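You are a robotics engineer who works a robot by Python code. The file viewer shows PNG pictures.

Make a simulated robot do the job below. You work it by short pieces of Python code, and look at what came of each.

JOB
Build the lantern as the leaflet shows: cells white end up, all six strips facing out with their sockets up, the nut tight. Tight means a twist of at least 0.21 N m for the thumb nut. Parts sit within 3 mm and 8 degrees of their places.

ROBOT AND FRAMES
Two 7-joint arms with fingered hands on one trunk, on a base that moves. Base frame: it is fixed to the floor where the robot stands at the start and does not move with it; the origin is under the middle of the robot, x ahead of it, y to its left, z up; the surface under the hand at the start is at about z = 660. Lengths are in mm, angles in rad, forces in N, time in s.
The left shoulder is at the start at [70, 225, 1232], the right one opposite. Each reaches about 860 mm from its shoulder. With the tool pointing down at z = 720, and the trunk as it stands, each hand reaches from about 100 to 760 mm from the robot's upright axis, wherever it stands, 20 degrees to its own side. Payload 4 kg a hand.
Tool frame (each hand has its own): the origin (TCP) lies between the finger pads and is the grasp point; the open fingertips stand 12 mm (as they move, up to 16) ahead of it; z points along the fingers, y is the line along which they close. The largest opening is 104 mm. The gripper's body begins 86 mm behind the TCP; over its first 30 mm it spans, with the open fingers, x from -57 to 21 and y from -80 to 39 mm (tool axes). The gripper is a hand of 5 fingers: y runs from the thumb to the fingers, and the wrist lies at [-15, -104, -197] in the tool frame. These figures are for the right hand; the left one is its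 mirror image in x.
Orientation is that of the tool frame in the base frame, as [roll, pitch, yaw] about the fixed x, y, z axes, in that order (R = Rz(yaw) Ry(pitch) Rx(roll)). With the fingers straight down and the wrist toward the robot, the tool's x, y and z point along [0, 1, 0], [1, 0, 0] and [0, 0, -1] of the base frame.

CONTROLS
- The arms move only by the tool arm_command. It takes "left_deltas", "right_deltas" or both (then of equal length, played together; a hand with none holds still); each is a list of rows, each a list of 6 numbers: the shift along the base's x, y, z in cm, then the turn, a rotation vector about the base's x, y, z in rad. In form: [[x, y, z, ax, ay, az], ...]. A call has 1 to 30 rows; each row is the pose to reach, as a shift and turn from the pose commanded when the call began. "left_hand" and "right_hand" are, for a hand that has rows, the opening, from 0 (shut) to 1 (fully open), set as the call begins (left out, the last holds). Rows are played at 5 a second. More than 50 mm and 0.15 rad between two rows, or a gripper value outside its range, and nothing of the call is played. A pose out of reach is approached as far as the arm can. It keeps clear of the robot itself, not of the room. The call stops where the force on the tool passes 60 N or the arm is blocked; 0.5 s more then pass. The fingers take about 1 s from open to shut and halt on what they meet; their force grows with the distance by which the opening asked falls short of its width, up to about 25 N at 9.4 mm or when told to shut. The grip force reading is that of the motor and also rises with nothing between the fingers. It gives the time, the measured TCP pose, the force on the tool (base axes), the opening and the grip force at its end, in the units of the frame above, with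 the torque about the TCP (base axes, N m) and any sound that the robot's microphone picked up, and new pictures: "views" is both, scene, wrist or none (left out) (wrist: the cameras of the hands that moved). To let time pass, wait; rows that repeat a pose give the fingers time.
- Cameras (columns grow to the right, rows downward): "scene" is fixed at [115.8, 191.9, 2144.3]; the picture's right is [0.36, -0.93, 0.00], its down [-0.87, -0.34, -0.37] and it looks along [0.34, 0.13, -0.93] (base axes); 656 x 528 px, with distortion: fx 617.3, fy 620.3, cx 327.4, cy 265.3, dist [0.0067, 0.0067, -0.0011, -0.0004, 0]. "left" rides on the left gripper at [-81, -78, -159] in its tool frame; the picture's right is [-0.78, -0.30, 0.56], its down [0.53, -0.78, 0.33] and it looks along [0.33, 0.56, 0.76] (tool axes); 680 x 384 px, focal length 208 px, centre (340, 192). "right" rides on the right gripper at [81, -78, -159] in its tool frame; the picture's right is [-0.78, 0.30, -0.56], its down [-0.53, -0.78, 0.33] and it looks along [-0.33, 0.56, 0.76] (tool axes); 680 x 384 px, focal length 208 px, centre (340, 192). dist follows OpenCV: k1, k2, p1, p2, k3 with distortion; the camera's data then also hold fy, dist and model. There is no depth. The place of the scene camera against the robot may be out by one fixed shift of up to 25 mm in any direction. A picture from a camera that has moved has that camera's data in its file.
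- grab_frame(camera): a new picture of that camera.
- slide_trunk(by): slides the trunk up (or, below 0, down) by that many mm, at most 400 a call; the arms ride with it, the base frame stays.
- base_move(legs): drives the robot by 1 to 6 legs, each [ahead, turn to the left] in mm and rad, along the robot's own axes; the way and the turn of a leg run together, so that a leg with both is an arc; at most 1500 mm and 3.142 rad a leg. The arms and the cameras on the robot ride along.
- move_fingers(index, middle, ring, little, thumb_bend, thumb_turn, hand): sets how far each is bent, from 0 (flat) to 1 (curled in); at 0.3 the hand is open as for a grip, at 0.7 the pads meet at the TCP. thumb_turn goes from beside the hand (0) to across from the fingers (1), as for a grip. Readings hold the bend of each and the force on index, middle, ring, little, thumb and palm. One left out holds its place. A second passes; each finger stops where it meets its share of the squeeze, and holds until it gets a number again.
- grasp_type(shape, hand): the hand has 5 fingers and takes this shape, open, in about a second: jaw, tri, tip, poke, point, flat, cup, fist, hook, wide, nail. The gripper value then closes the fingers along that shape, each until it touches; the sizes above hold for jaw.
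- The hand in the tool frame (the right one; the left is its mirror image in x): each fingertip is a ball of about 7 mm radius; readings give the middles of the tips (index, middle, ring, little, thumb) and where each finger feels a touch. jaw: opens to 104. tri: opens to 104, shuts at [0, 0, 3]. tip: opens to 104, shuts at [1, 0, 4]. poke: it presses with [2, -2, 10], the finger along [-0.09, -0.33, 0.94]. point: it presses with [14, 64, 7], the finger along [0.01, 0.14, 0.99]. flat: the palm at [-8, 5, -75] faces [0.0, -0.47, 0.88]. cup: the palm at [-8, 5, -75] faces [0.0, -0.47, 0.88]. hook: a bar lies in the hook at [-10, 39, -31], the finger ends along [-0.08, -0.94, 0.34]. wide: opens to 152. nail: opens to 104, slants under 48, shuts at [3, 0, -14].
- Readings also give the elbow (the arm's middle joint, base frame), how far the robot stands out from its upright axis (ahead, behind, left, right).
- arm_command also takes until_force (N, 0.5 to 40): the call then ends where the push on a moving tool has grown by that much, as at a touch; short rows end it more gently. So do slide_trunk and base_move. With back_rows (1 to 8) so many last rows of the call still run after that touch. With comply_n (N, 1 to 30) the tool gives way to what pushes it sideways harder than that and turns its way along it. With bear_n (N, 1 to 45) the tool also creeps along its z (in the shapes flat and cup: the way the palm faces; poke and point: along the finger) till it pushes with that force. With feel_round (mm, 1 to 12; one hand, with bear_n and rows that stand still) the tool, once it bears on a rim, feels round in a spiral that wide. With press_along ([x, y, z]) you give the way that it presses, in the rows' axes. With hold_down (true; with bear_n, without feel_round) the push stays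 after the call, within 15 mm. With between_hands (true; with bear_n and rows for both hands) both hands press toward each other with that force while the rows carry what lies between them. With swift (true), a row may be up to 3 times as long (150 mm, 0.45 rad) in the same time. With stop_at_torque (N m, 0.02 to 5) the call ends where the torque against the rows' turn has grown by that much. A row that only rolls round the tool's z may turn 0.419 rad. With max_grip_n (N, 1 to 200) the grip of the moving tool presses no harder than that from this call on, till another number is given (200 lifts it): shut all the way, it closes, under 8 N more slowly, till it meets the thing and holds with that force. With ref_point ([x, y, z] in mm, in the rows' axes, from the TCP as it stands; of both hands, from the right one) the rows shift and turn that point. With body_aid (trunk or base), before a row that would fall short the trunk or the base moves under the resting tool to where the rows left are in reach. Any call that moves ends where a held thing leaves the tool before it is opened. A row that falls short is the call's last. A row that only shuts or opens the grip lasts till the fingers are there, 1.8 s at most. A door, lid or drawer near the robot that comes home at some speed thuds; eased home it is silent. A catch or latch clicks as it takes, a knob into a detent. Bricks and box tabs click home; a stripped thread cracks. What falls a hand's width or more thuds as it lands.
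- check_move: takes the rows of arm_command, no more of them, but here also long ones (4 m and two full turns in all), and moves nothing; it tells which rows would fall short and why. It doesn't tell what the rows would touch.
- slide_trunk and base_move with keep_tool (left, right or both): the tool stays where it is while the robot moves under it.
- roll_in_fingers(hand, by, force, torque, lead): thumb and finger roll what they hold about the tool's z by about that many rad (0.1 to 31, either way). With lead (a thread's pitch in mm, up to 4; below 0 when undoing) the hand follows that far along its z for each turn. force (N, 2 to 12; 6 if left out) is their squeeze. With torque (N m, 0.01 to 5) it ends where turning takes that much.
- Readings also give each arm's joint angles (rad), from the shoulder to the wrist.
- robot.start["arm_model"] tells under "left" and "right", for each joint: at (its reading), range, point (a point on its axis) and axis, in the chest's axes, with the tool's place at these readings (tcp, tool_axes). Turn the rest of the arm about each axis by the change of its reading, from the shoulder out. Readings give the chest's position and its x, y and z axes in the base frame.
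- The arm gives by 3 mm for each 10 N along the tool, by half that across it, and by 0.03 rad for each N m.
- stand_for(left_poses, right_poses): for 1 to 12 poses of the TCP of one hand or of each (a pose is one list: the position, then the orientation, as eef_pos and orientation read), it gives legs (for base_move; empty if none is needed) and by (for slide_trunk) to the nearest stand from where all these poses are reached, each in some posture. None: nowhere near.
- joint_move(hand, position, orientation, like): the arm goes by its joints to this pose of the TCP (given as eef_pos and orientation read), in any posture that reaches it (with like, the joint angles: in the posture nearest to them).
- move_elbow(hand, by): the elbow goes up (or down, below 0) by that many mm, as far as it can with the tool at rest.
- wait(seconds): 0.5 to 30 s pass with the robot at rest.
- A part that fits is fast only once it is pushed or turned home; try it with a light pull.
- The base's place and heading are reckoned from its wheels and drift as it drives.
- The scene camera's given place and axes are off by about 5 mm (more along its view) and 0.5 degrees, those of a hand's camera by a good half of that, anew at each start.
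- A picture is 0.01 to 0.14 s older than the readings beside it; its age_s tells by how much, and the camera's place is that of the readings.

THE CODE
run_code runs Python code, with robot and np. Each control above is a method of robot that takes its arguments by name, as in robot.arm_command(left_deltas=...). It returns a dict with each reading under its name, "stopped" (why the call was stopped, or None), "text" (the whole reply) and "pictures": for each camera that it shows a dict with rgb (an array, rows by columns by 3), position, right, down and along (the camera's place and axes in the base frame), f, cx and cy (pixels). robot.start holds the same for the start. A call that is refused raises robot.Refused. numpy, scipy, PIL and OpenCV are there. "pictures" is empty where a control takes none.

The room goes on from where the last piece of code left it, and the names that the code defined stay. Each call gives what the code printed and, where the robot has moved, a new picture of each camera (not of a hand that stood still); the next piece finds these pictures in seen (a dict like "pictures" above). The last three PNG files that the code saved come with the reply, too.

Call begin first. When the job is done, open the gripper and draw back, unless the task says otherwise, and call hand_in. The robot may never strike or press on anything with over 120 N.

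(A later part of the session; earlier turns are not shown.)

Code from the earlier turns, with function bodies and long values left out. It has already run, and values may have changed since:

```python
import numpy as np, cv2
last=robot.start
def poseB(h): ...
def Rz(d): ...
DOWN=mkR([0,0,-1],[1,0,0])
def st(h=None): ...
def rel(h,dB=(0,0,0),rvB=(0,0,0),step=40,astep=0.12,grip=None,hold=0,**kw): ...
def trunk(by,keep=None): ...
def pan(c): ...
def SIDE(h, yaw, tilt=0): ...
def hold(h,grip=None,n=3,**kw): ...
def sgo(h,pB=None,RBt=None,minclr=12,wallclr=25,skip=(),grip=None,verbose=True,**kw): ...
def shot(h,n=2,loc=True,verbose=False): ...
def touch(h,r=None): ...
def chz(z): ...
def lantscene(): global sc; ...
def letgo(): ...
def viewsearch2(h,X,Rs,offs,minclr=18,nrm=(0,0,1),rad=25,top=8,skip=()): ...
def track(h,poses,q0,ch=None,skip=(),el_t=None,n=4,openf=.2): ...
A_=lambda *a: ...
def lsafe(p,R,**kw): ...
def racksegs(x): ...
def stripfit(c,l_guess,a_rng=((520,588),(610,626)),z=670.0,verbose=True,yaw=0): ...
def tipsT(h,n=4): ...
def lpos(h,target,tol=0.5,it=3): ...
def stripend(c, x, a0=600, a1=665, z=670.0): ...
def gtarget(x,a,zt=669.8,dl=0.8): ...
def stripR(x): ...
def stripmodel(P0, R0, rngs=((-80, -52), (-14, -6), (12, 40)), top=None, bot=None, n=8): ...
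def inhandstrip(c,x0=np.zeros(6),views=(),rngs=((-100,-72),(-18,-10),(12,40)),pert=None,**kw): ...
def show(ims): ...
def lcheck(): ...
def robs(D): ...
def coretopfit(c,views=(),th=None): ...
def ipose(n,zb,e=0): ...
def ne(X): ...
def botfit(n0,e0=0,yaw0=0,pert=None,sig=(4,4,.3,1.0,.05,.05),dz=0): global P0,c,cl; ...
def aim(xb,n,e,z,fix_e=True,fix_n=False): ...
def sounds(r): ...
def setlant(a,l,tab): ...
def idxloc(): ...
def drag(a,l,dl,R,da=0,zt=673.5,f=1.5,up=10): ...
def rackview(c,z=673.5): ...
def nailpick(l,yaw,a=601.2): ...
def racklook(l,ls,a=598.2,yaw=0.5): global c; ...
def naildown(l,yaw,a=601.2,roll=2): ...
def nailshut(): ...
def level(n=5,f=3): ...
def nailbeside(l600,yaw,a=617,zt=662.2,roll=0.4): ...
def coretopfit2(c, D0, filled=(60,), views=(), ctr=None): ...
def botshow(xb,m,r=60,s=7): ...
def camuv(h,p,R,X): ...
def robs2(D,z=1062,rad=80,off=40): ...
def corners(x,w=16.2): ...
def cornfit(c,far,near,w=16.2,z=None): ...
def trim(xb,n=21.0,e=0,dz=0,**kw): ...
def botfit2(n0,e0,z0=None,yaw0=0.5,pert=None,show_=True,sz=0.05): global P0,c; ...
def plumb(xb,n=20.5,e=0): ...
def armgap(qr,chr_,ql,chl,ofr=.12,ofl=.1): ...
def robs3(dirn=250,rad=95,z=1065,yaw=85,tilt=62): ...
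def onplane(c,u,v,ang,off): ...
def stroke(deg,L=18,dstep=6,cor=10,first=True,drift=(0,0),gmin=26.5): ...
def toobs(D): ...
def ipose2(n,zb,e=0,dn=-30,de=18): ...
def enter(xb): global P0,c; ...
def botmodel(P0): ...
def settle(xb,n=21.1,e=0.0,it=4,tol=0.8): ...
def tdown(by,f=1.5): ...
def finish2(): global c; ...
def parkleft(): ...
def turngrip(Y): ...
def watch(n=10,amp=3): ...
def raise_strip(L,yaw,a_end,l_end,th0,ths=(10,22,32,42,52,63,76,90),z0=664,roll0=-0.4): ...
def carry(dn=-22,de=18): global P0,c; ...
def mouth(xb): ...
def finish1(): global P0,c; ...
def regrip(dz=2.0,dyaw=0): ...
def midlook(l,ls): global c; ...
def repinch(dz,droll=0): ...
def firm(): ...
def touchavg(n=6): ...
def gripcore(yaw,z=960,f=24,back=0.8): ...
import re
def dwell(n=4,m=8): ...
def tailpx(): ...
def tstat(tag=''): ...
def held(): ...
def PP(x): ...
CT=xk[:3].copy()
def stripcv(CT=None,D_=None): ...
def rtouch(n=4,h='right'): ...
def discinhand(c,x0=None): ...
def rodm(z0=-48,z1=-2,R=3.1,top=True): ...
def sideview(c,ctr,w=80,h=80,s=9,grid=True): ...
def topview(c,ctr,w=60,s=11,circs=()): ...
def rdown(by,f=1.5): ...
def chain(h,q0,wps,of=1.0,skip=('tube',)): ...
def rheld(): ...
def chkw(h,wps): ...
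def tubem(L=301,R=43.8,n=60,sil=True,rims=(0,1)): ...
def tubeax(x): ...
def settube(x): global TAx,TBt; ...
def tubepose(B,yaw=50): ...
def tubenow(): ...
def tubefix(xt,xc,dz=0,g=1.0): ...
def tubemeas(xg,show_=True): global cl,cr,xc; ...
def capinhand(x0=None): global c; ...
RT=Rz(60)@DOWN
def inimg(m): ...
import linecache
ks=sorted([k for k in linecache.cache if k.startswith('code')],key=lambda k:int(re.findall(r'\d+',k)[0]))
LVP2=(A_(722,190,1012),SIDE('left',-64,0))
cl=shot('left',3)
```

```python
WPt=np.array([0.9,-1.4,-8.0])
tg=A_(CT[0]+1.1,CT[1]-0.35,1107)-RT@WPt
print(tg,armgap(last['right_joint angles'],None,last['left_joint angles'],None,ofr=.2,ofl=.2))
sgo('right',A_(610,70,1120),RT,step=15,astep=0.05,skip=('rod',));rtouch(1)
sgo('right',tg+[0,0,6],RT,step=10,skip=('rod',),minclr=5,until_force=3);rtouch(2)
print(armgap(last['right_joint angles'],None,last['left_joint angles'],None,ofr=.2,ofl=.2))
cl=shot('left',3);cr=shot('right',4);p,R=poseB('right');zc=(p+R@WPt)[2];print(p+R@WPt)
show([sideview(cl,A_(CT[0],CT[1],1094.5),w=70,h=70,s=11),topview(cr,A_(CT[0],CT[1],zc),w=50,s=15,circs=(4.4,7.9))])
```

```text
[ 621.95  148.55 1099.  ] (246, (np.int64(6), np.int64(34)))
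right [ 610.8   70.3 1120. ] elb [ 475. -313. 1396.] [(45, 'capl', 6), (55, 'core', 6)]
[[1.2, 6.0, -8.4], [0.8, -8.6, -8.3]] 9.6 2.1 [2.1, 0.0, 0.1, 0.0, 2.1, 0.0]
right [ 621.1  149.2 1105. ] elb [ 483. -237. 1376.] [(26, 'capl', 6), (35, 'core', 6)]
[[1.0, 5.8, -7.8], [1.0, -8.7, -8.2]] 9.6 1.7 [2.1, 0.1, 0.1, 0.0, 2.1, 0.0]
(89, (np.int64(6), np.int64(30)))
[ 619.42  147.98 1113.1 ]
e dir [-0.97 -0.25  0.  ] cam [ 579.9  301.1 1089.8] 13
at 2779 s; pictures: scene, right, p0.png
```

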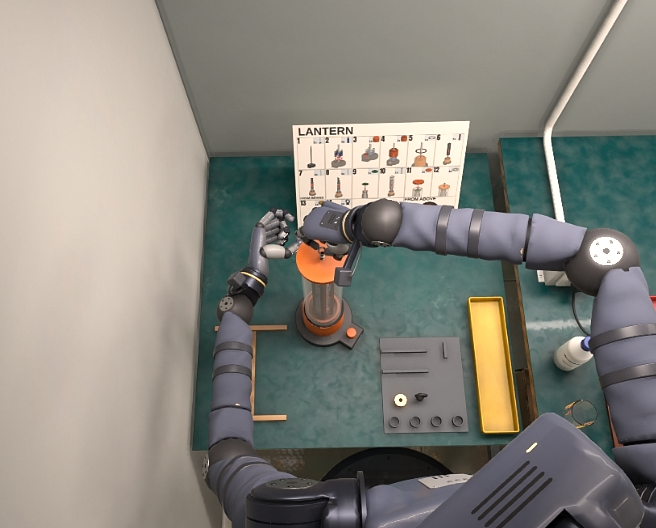

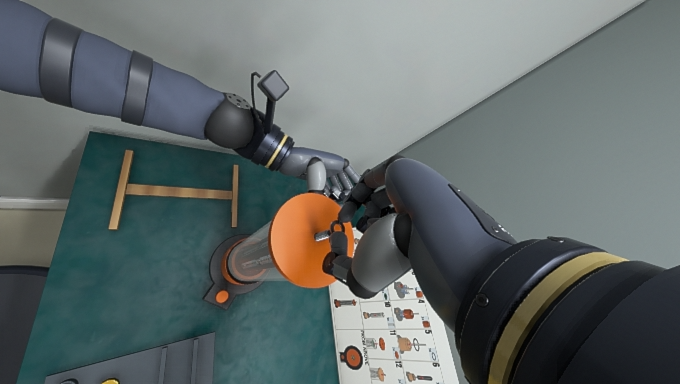

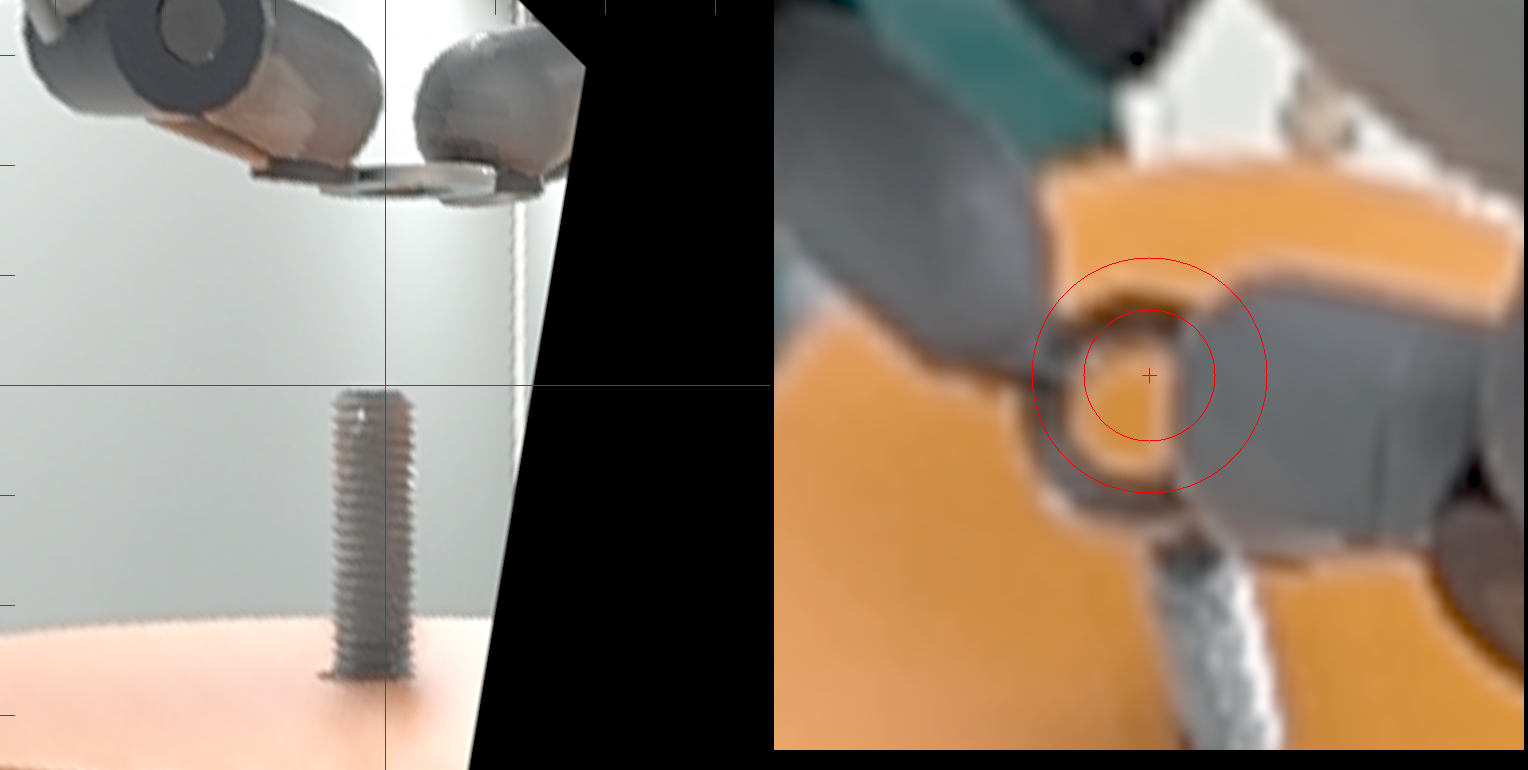

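```python
WPt=WPt+RT.T@A_(-2.3,0.6,0);print(WPt)
rel('right',[3.5,-1.0,-14.5],step=4,hold=2,until_force=1.5)
def wlook(PT,zoff=0,circs=(4.4,7.9),w=40):
    global cl,cr
    cl=shot('left',3);cr=shot('right',4);p,R=poseB('right');zc=(p+R@PT)[2]+zoff;print((p+R@PT).round(1));touch('right')
    show([sideview(cl,A_(CT[0],CT[1],1094.5),w=w,h=w,s=int(760/w)),topview(cr,A_(CT[0],CT[1],zc),w=w,s=int(760/w),circs=circs)])
wlook(WPt)
show([topview(cr,A_(CT[0],CT[1],1094.5),w=40,s=19,circs=(3.9,))])
```

```text
[ 3.19 -2.03 -8.  ]
[ 620.3  147.6 1099.5]
['right_touch: [[1.2, 5.6, -8.3], -, -, -, [1.4, -9.2, -7.5]]'] gap 9.6 ff [2.2, 0.1, 0.0, 0.0, 2.1, 0.0] tips [3.0, 11.3, -12.6] [3.3, -13.7, -15.7]
e dir [-0.97 -0.25  0.  ] cam [ 579.8  301.2 1089.8] 13
at 2781 s; pictures: scene, right, p1.png, p2.png
```

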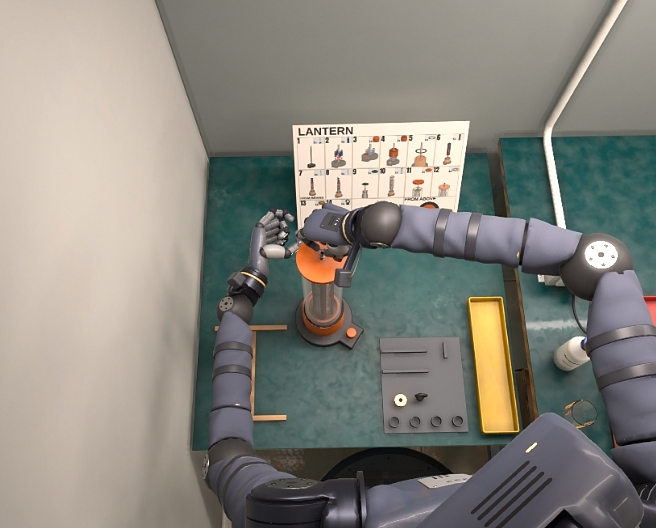

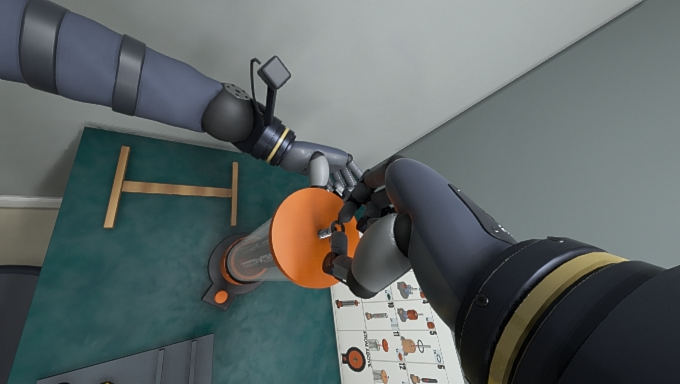

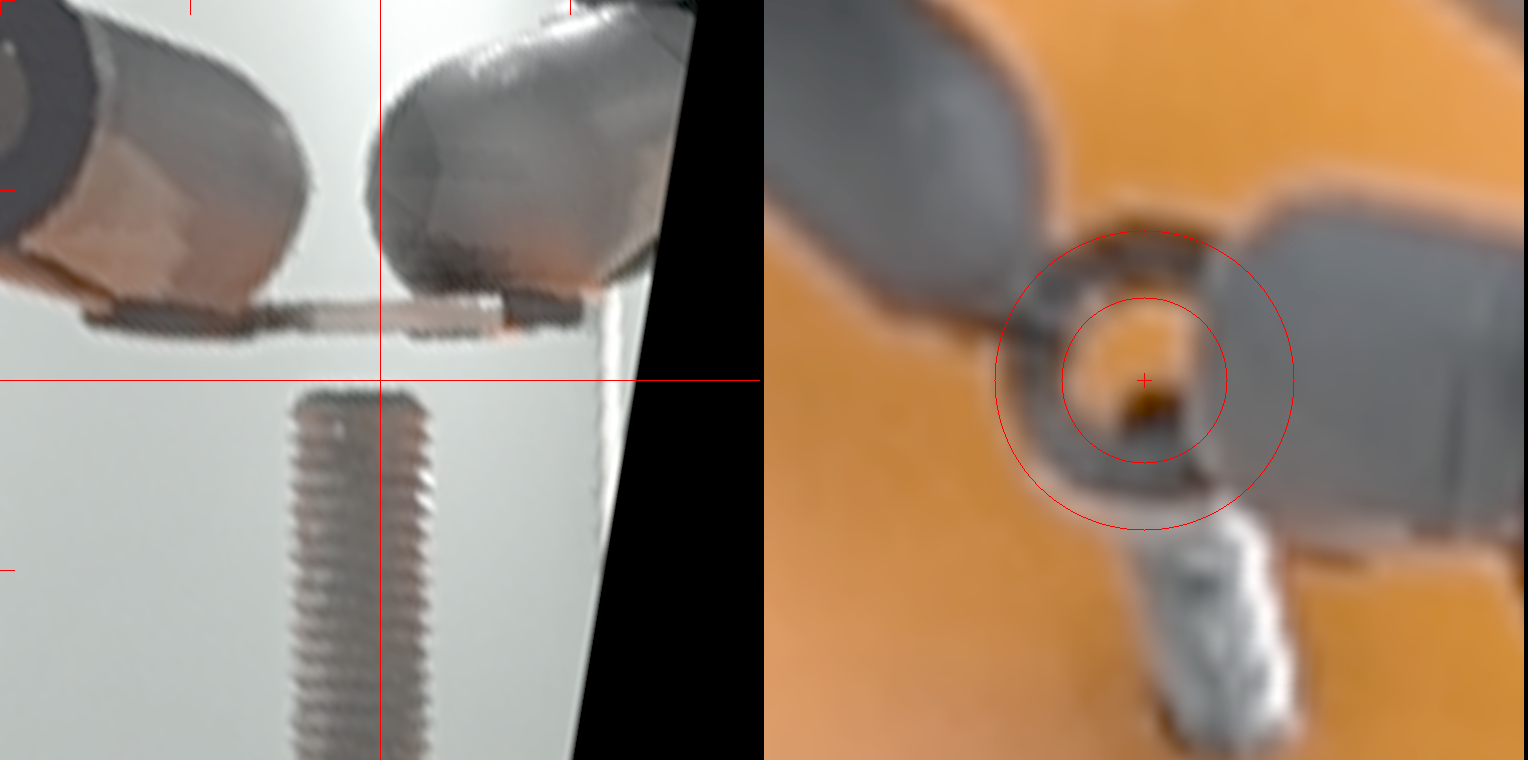

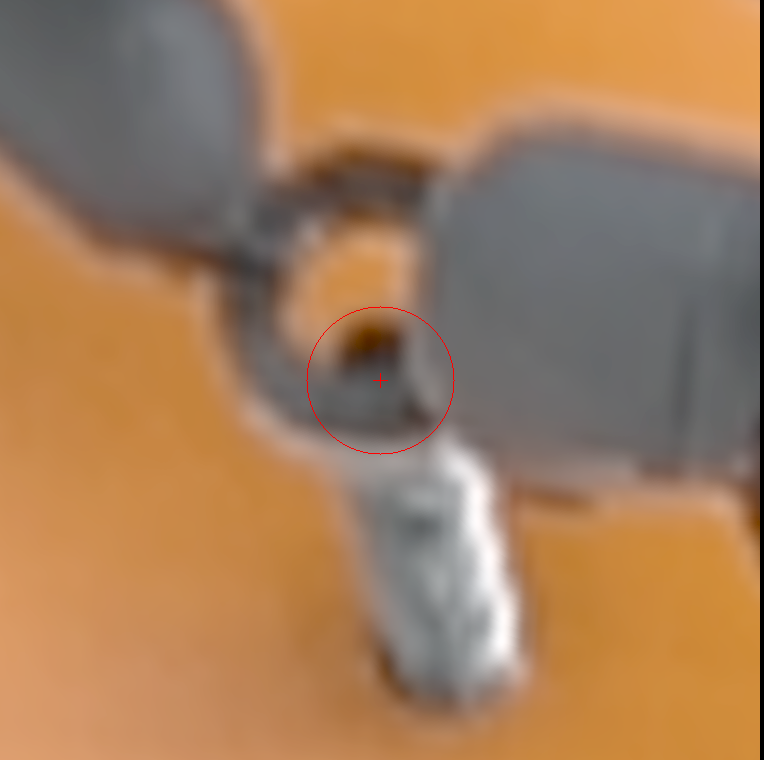

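```python
rel('right',[-0.5,0.0,-1],step=4,hold=2,until_force=1.5)
wlook(WPt)
r=rdown(6,1.0)
wlook(WPt)
```

```text
[ 620.4  147.7 1099.4]
['right_touch: [[1.1, 6.7, -8.0], -, -, -, [1.1, -8.8, -8.3]]'] gap 9.6 ff [2.1, 0.0, 0.0, 0.1, 2.1, 0.0] tips [3.0, 11.3, -12.6] [3.3, -13.7, -15.7]
e dir [-0.97 -0.25  0.  ] cam [ 579.8  301.1 1089.8] 13
None [-0.9  0.2 -0.1] [ 624.3  147.1 1084.5]
[ 620.5  147.  1092.5]
['right_touch: [[0.9, 6.4, -8.5], -, -, -, [2.5, -9.3, -7.5]]'] gap 9.6 ff [1.7, 0.1, 0.0, 0.0, 2.2, 0.0] tips [3.0, 11.3, -12.6] [3.3, -13.7, -15.7]
e dir [-0.97 -0.25  0.  ] cam [ 579.9  301.7 1089.6] 13
at 2782 s; pictures: scene, right, p3.png, p4.png
```

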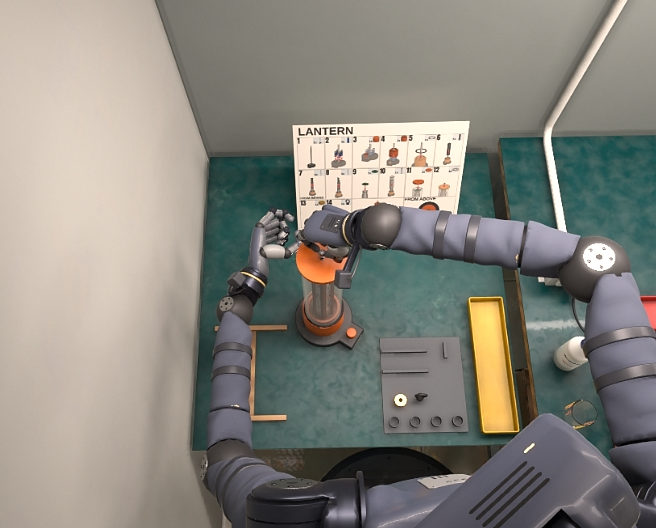

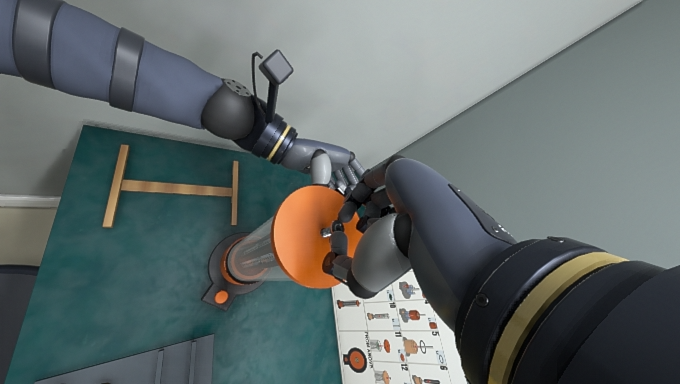

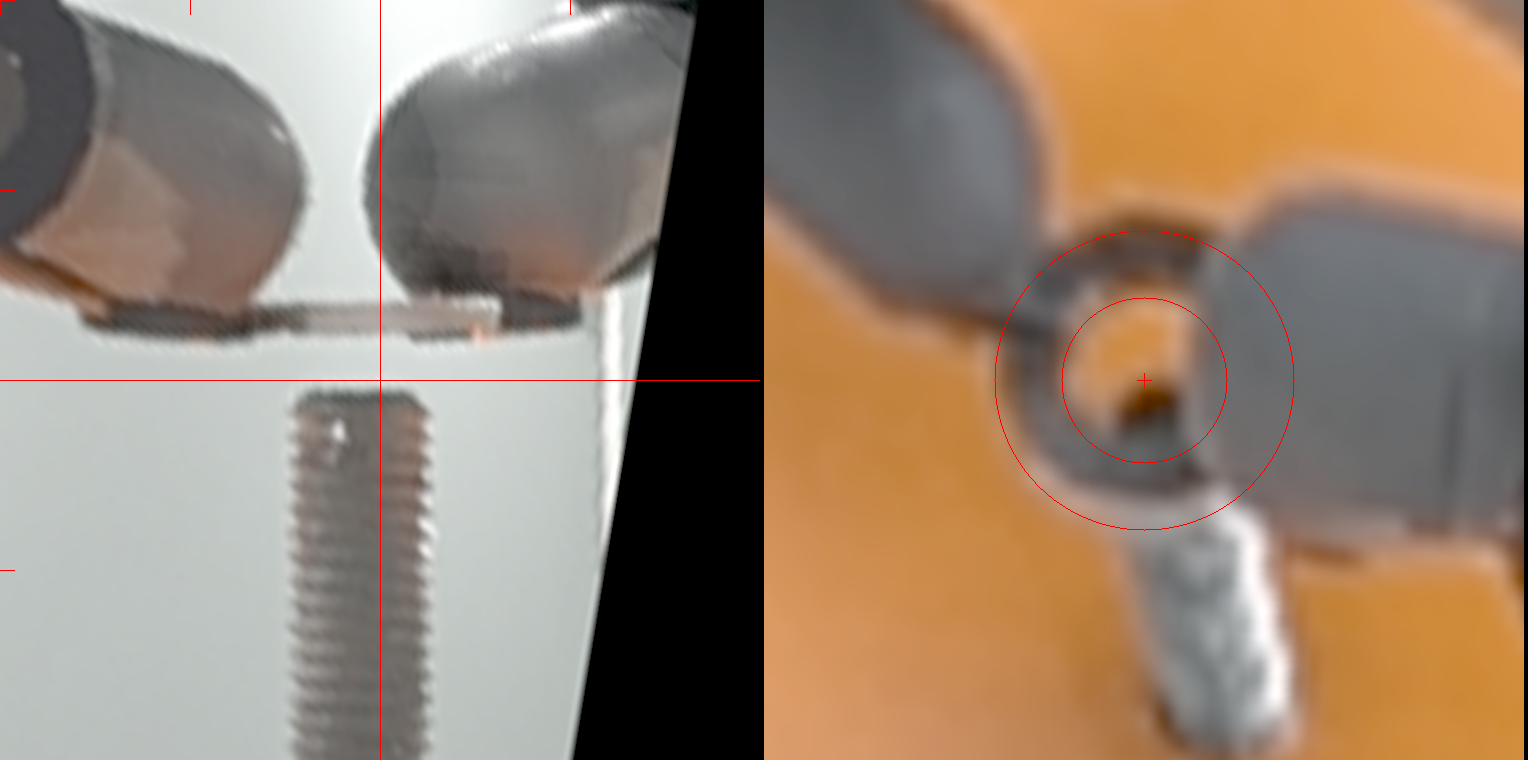

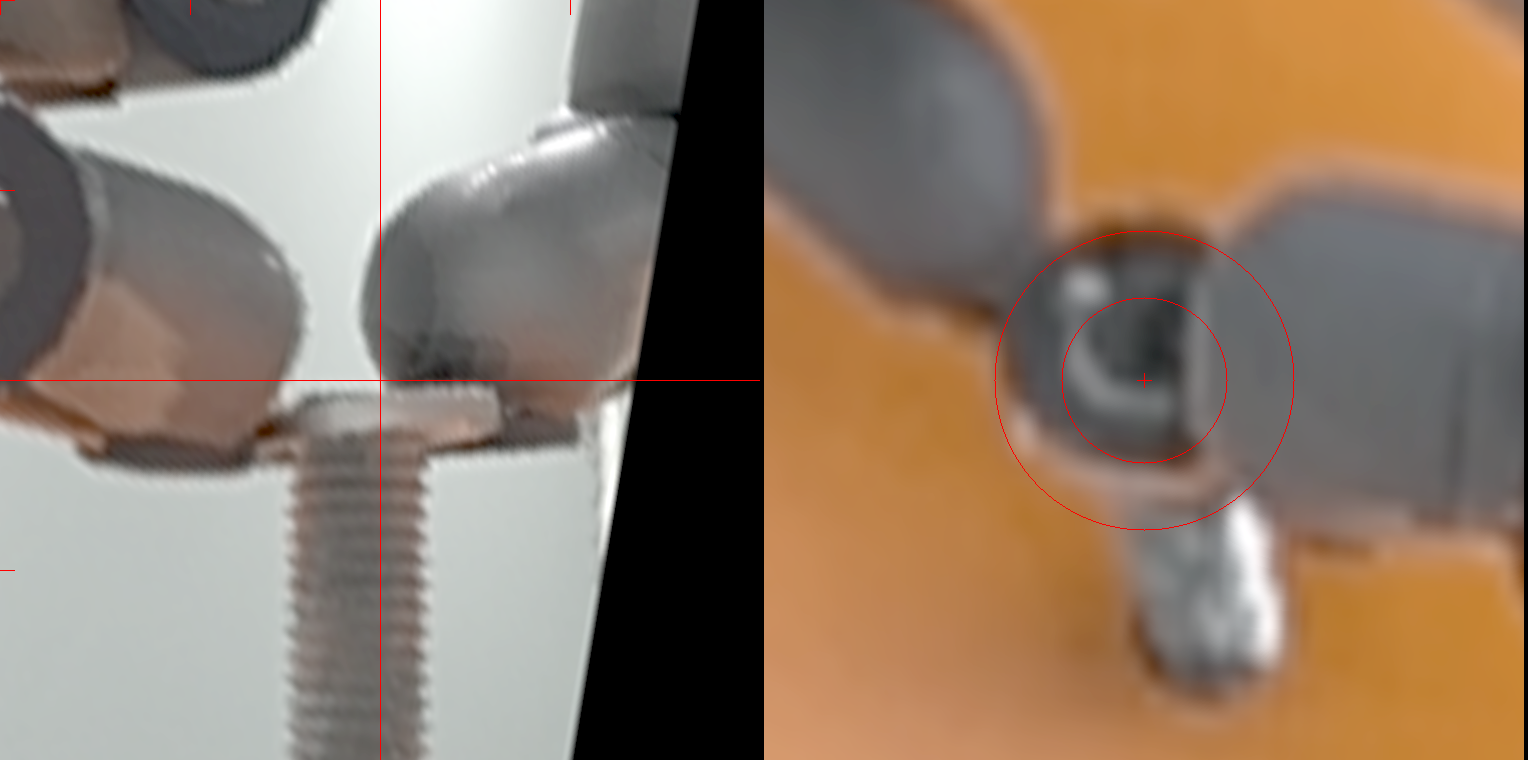

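```python
rel('right',[-0.7,0.8,0],step=4,hold=2,until_force=1.5)
st('right')
wlook(WPt)
```

```text
right B [ 623.84  147.39 1084.6 ] z [0.002, -0.004, -1.0] y [0.503, 0.864, -0.003] F [-0.09  0.58  0.3 ] T [0.02, 0.04, -0.01] gap 9.6 gf 1.8 ff [1.9, 0.0, 0.0, 0.0, 2.2, 0.1] elb [ 480.21 -231.78 1349.8 ] q [1.52, -0.03, -1.78, 1.26, 1.36, -0.73, 0.35]
[ 620.   147.3 1092.6]
['right_touch: [[0.9, 5.5, -8.3], -, -, -, [1.1, -9.3, -8.1]]'] gap 9.6 ff [1.9, 0.0, 0.0, 0.0, 2.2, 0.1] tips [3.0, 11.3, -12.6] [3.3, -13.7, -15.7]
e dir [-0.97 -0.25  0.  ] cam [ 579.9  300.9 1089.9] 12
at 2783 s; pictures: scene, p5.png
```

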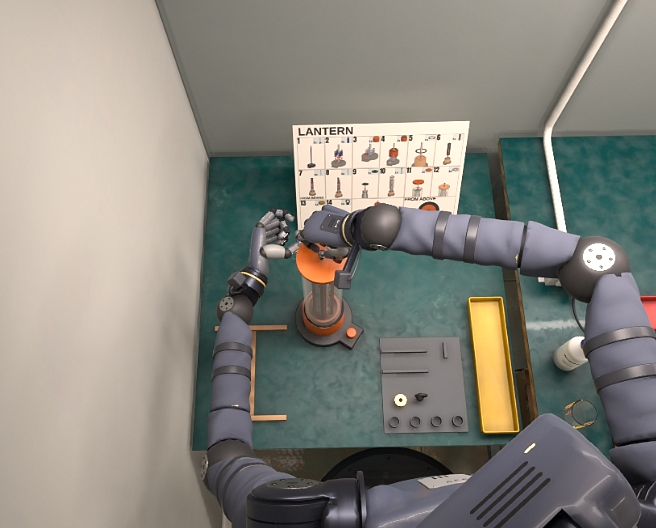

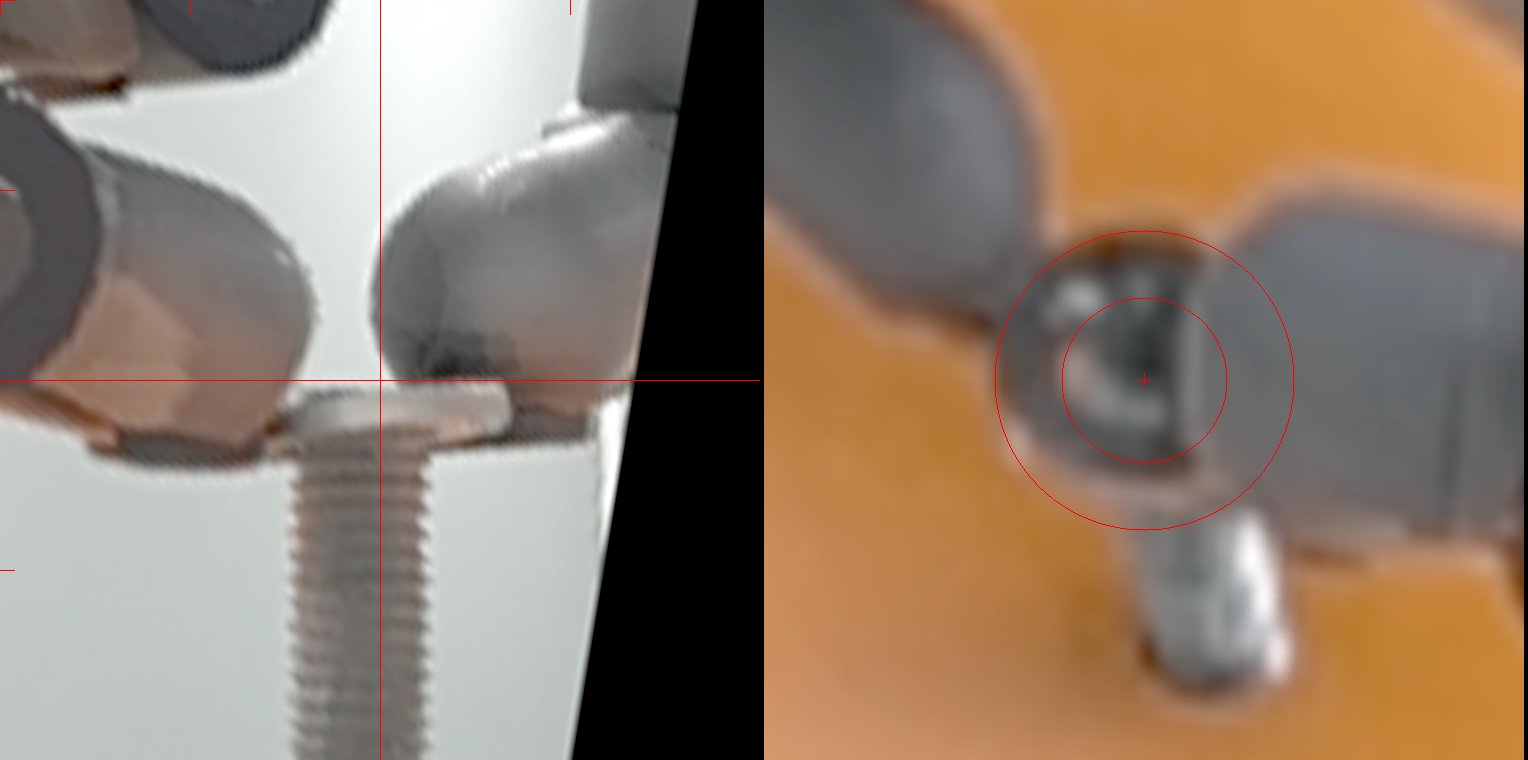

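```python
rel('right',[-0.15,0.55,0],step=4,hold=2,until_force=1.5)
r=rdown(2,1.0)
st('right')
wlook(WPt)
```

```text
>> stopped: the force on the tool changed by as much as was asked; the commanded pose is now the measured one
the force on the tool changed by as much as was asked; the commanded pose is now the measured one [-0.5 -0.7  0.3] [ 624.6  148.1 1082.9]
right B [ 624.55  148.07 1082.9 ] z [0.002, -0.004, -1.0] y [0.502, 0.865, -0.003] F [-0.49 -0.66  0.3 ] T [0.0, 0.01, 0.02] gap 9.7 gf 1.9 ff [1.8, 0.0, 0.0, 0.0, 2.3, 0.0] elb [ 482.04 -232.86 1348.4 ] q [1.51, -0.03, -1.78, 1.25, 1.36, -0.73, 0.35]
[ 620.8  148.  1090.9]
['right_touch: [[0.8, 6.0, -8.1], -, -, -, [1.8, -8.8, -7.4]]'] gap 9.7 ff [1.8, 0.0, 0.0, 0.0, 2.3, 0.0] tips [3.0, 11.3, -12.6] [3.3, -13.7, -15.7]
e dir [-0.97 -0.25  0.  ] cam [ 579.8  301.  1089.9] 13
at 2785 s; pictures: scene, p6.png
```

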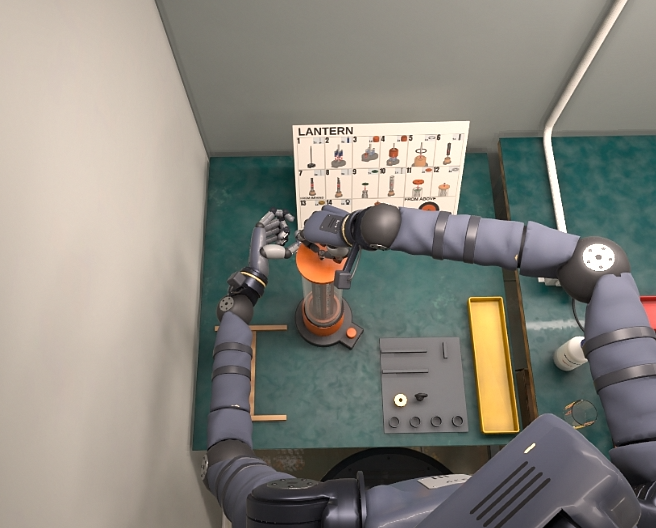

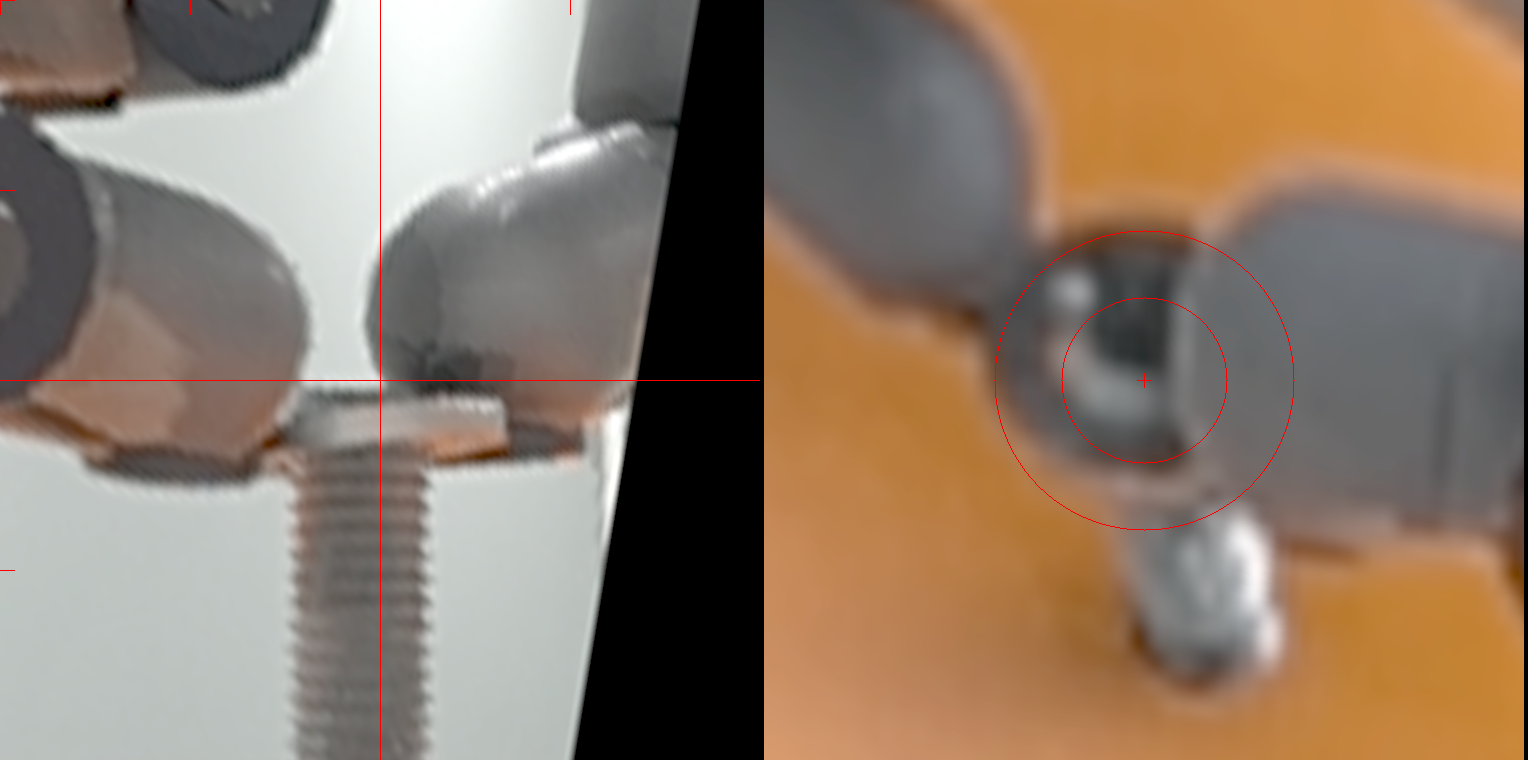

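```python
r=rdown(6,2.0)
st('right')
def wlook(PT,zoff=0,circs=(4.4,7.9),w=40,zs=1094.5):
    global cl,cr
    cl=shot('left',3);cr=shot('right',4);p,R=poseB('right');zc=(p+R@PT)[2]+zoff;print((p+R@PT).round(1));touch('right')
    show([sideview(cl,A_(CT[0],CT[1],zs),w=w,h=w,s=int(760/w)),topview(cr,A_(CT[0],CT[1],zc),w=w,s=int(760/w),circs=circs)])
wlook(WPt,zs=1085)
```

```text
None [-0.8 -0.7  0.7] [ 625.6  147.8 1077.5]
right B [ 625.64  147.84 1077.5 ] z [0.002, -0.004, -1.0] y [0.502, 0.865, -0.003] F [-0.84 -0.73  0.7 ] T [0.02, 0.01, 0.02] gap 9.7 gf 1.0 ff [2.0, 0.0, 0.0, 0.1, 2.5, 0.1] elb [ 477.46 -232.16 1341.7 ] q [1.51, -0.03, -1.79, 1.25, 1.36, -0.73, 0.35]
[ 621.8  147.7 1085.5]
['right_touch: [[0.9, 5.1, -7.9], -, -, -, [1.7, -8.5, -8.4]]'] gap 9.7 ff [2.0, 0.0, 0.0, 0.1, 2.5, 0.1] tips [3.0, 11.3, -12.6] [3.3, -13.7, -15.7]
e dir [-0.97 -0.25  0.  ] cam [ 580.   301.4 1089.8] 13
at 2786 s; pictures: scene, right, p0.png
```

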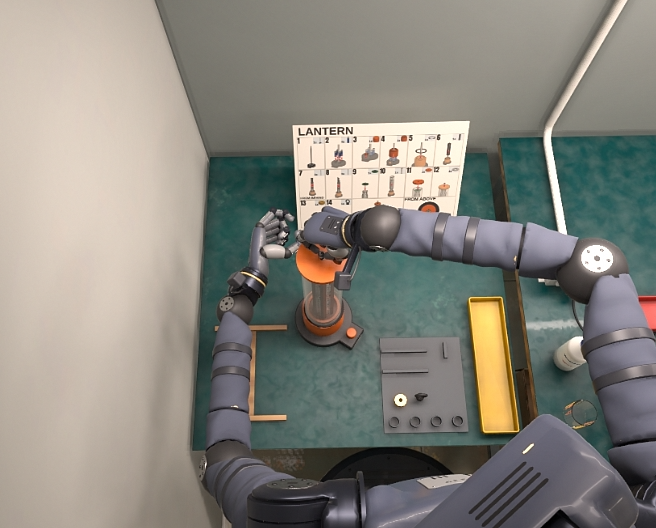

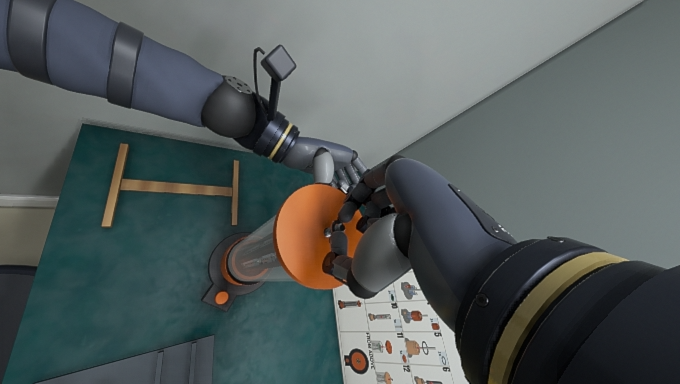

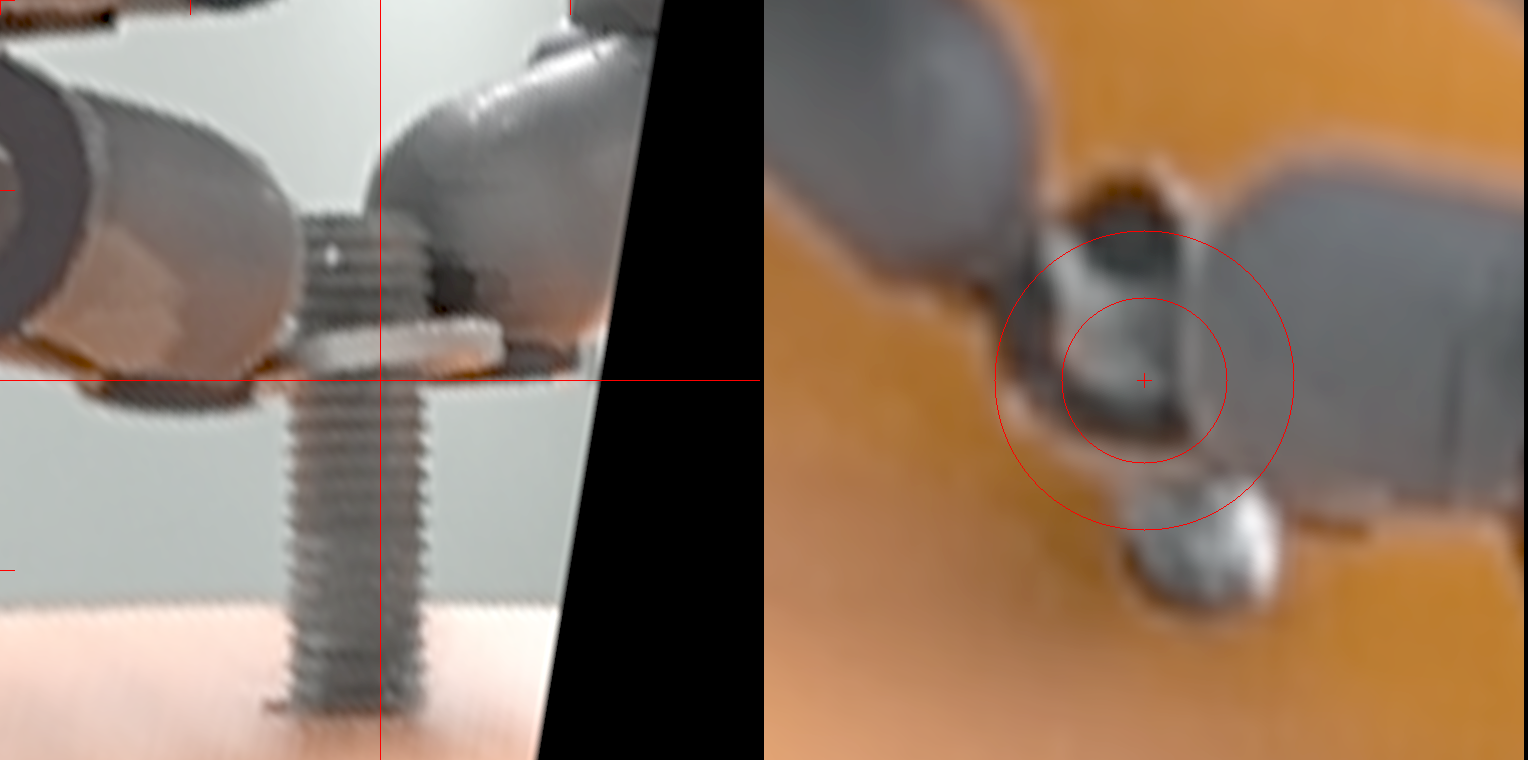

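```python
print(armgap(last['right_joint angles'],chz(last['chest position'][2]-18),last['left_joint angles'],None,ofr=.2,ofl=.2))
r=rdown(18,2.0)
st('right');print(lcheck())
wlook(WPt,zs=1080)
```

```text
(57, (np.int64(6), np.int64(30)))
  >> stopped: the force on the tool changed by as much as was asked; the commanded pose is now the measured one
the force on the tool changed by as much as was asked; the commanded pose is now the measured one [ 1.6 -0.   0.3] [ 625.4  148.5 1061.6]
right B [ 625.37  148.49 1061.6 ] z [0.002, -0.004, -1.0] y [0.502, 0.865, -0.003] F [ 1.62 -0.02  0.3 ] T [-0.02, -0.01, -0.04] gap 9.7 gf 1.7 ff [2.6, 0.0, 0.0, 0.0, 2.5, 0.0] elb [ 476.47 -232.19 1324.6 ] q [1.51, -0.03, -1.78, 1.25, 1.36, -0.74, 0.35]
[ 240.03  326.25 1057.7 ]
[ 621.6  148.4 1069.6]
['right_touch: [[2.0, 7.6, -7.0], -, -, -, [2.4, -8.9, -8.0]]'] gap 9.7 ff [2.6, 0.0, 0.0, 0.0, 2.5, 0.0] tips [3.9, 11.2, -13.7] [3.3, -13.7, -15.7]
e dir [-0.97 -0.25  0.  ] cam [ 579.8  301.4 1089.7] 13
at 2787 s; pictures: scene, right, p1.png
```

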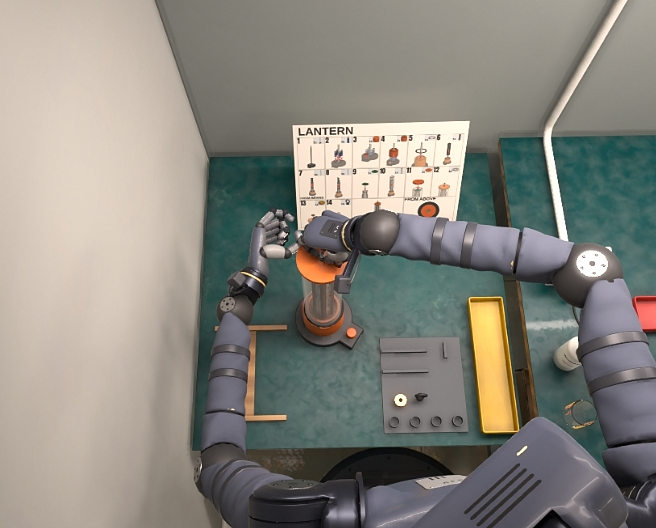

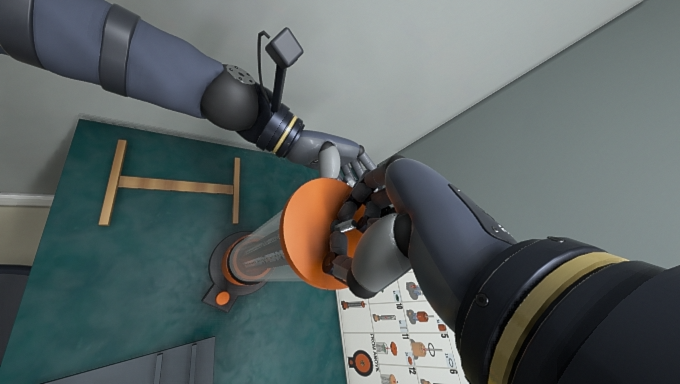

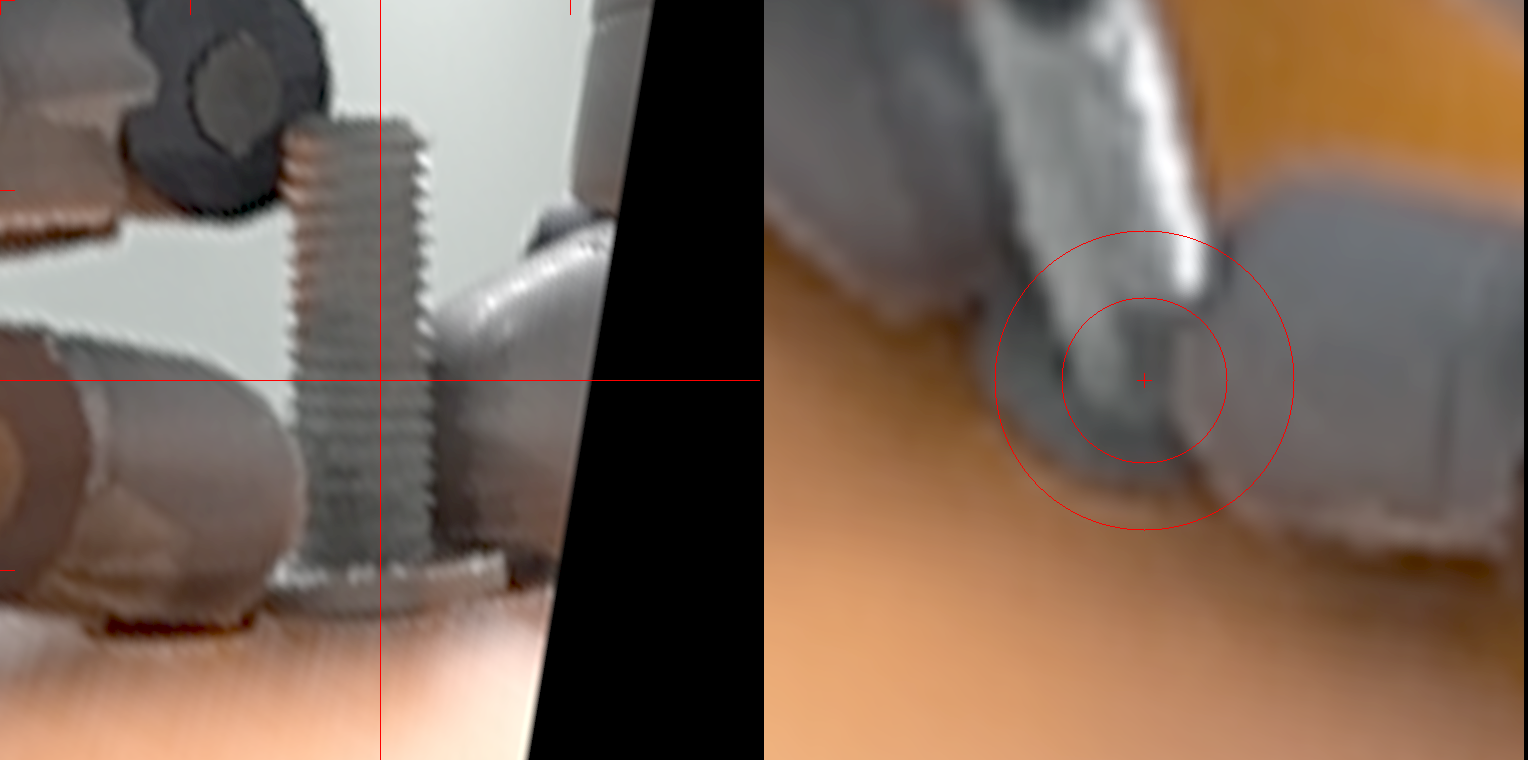

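```python
r=rdown(-1.5,4)
r=hold('right',0.22,n=5);touch('right');sounds(r)
r=rdown(-55,3);touch('right');print(lcheck())
cl=shot('left',4);cr=shot('right',4)
show([sideview(cl,A_(CT[0],CT[1],1080),w=40,h=40,s=19),topview(cr,A_(CT[0],CT[1],1069.6),w=40,s=19,circs=(4.4,7.9))])
```

```text
None [-0.7 -0.8  0.1] [ 624.4  148.2 1062. ]
[] gap 22.6 ff [0.0, 0.1, 0.1, 0.1, 0.1, 0.0] tips [1.7, 17.6, -13.5] [2.2, -20.7, -15.3]
None [-0.7  0.2 -0.2] [ 626.5  148.6 1117.3]
[] gap 22.6 ff [0.0, 0.1, 0.0, 0.0, 0.1, 0.1] tips [1.7, 17.6, -13.5] [2.2, -20.7, -15.3]
[ 255.67  292.54 1108.3 ]
e dir [-0.97 -0.25  0.  ] cam [ 580.   301.7 1088.6] 13
at 2794 s; pictures: scene, right, p2.png
```

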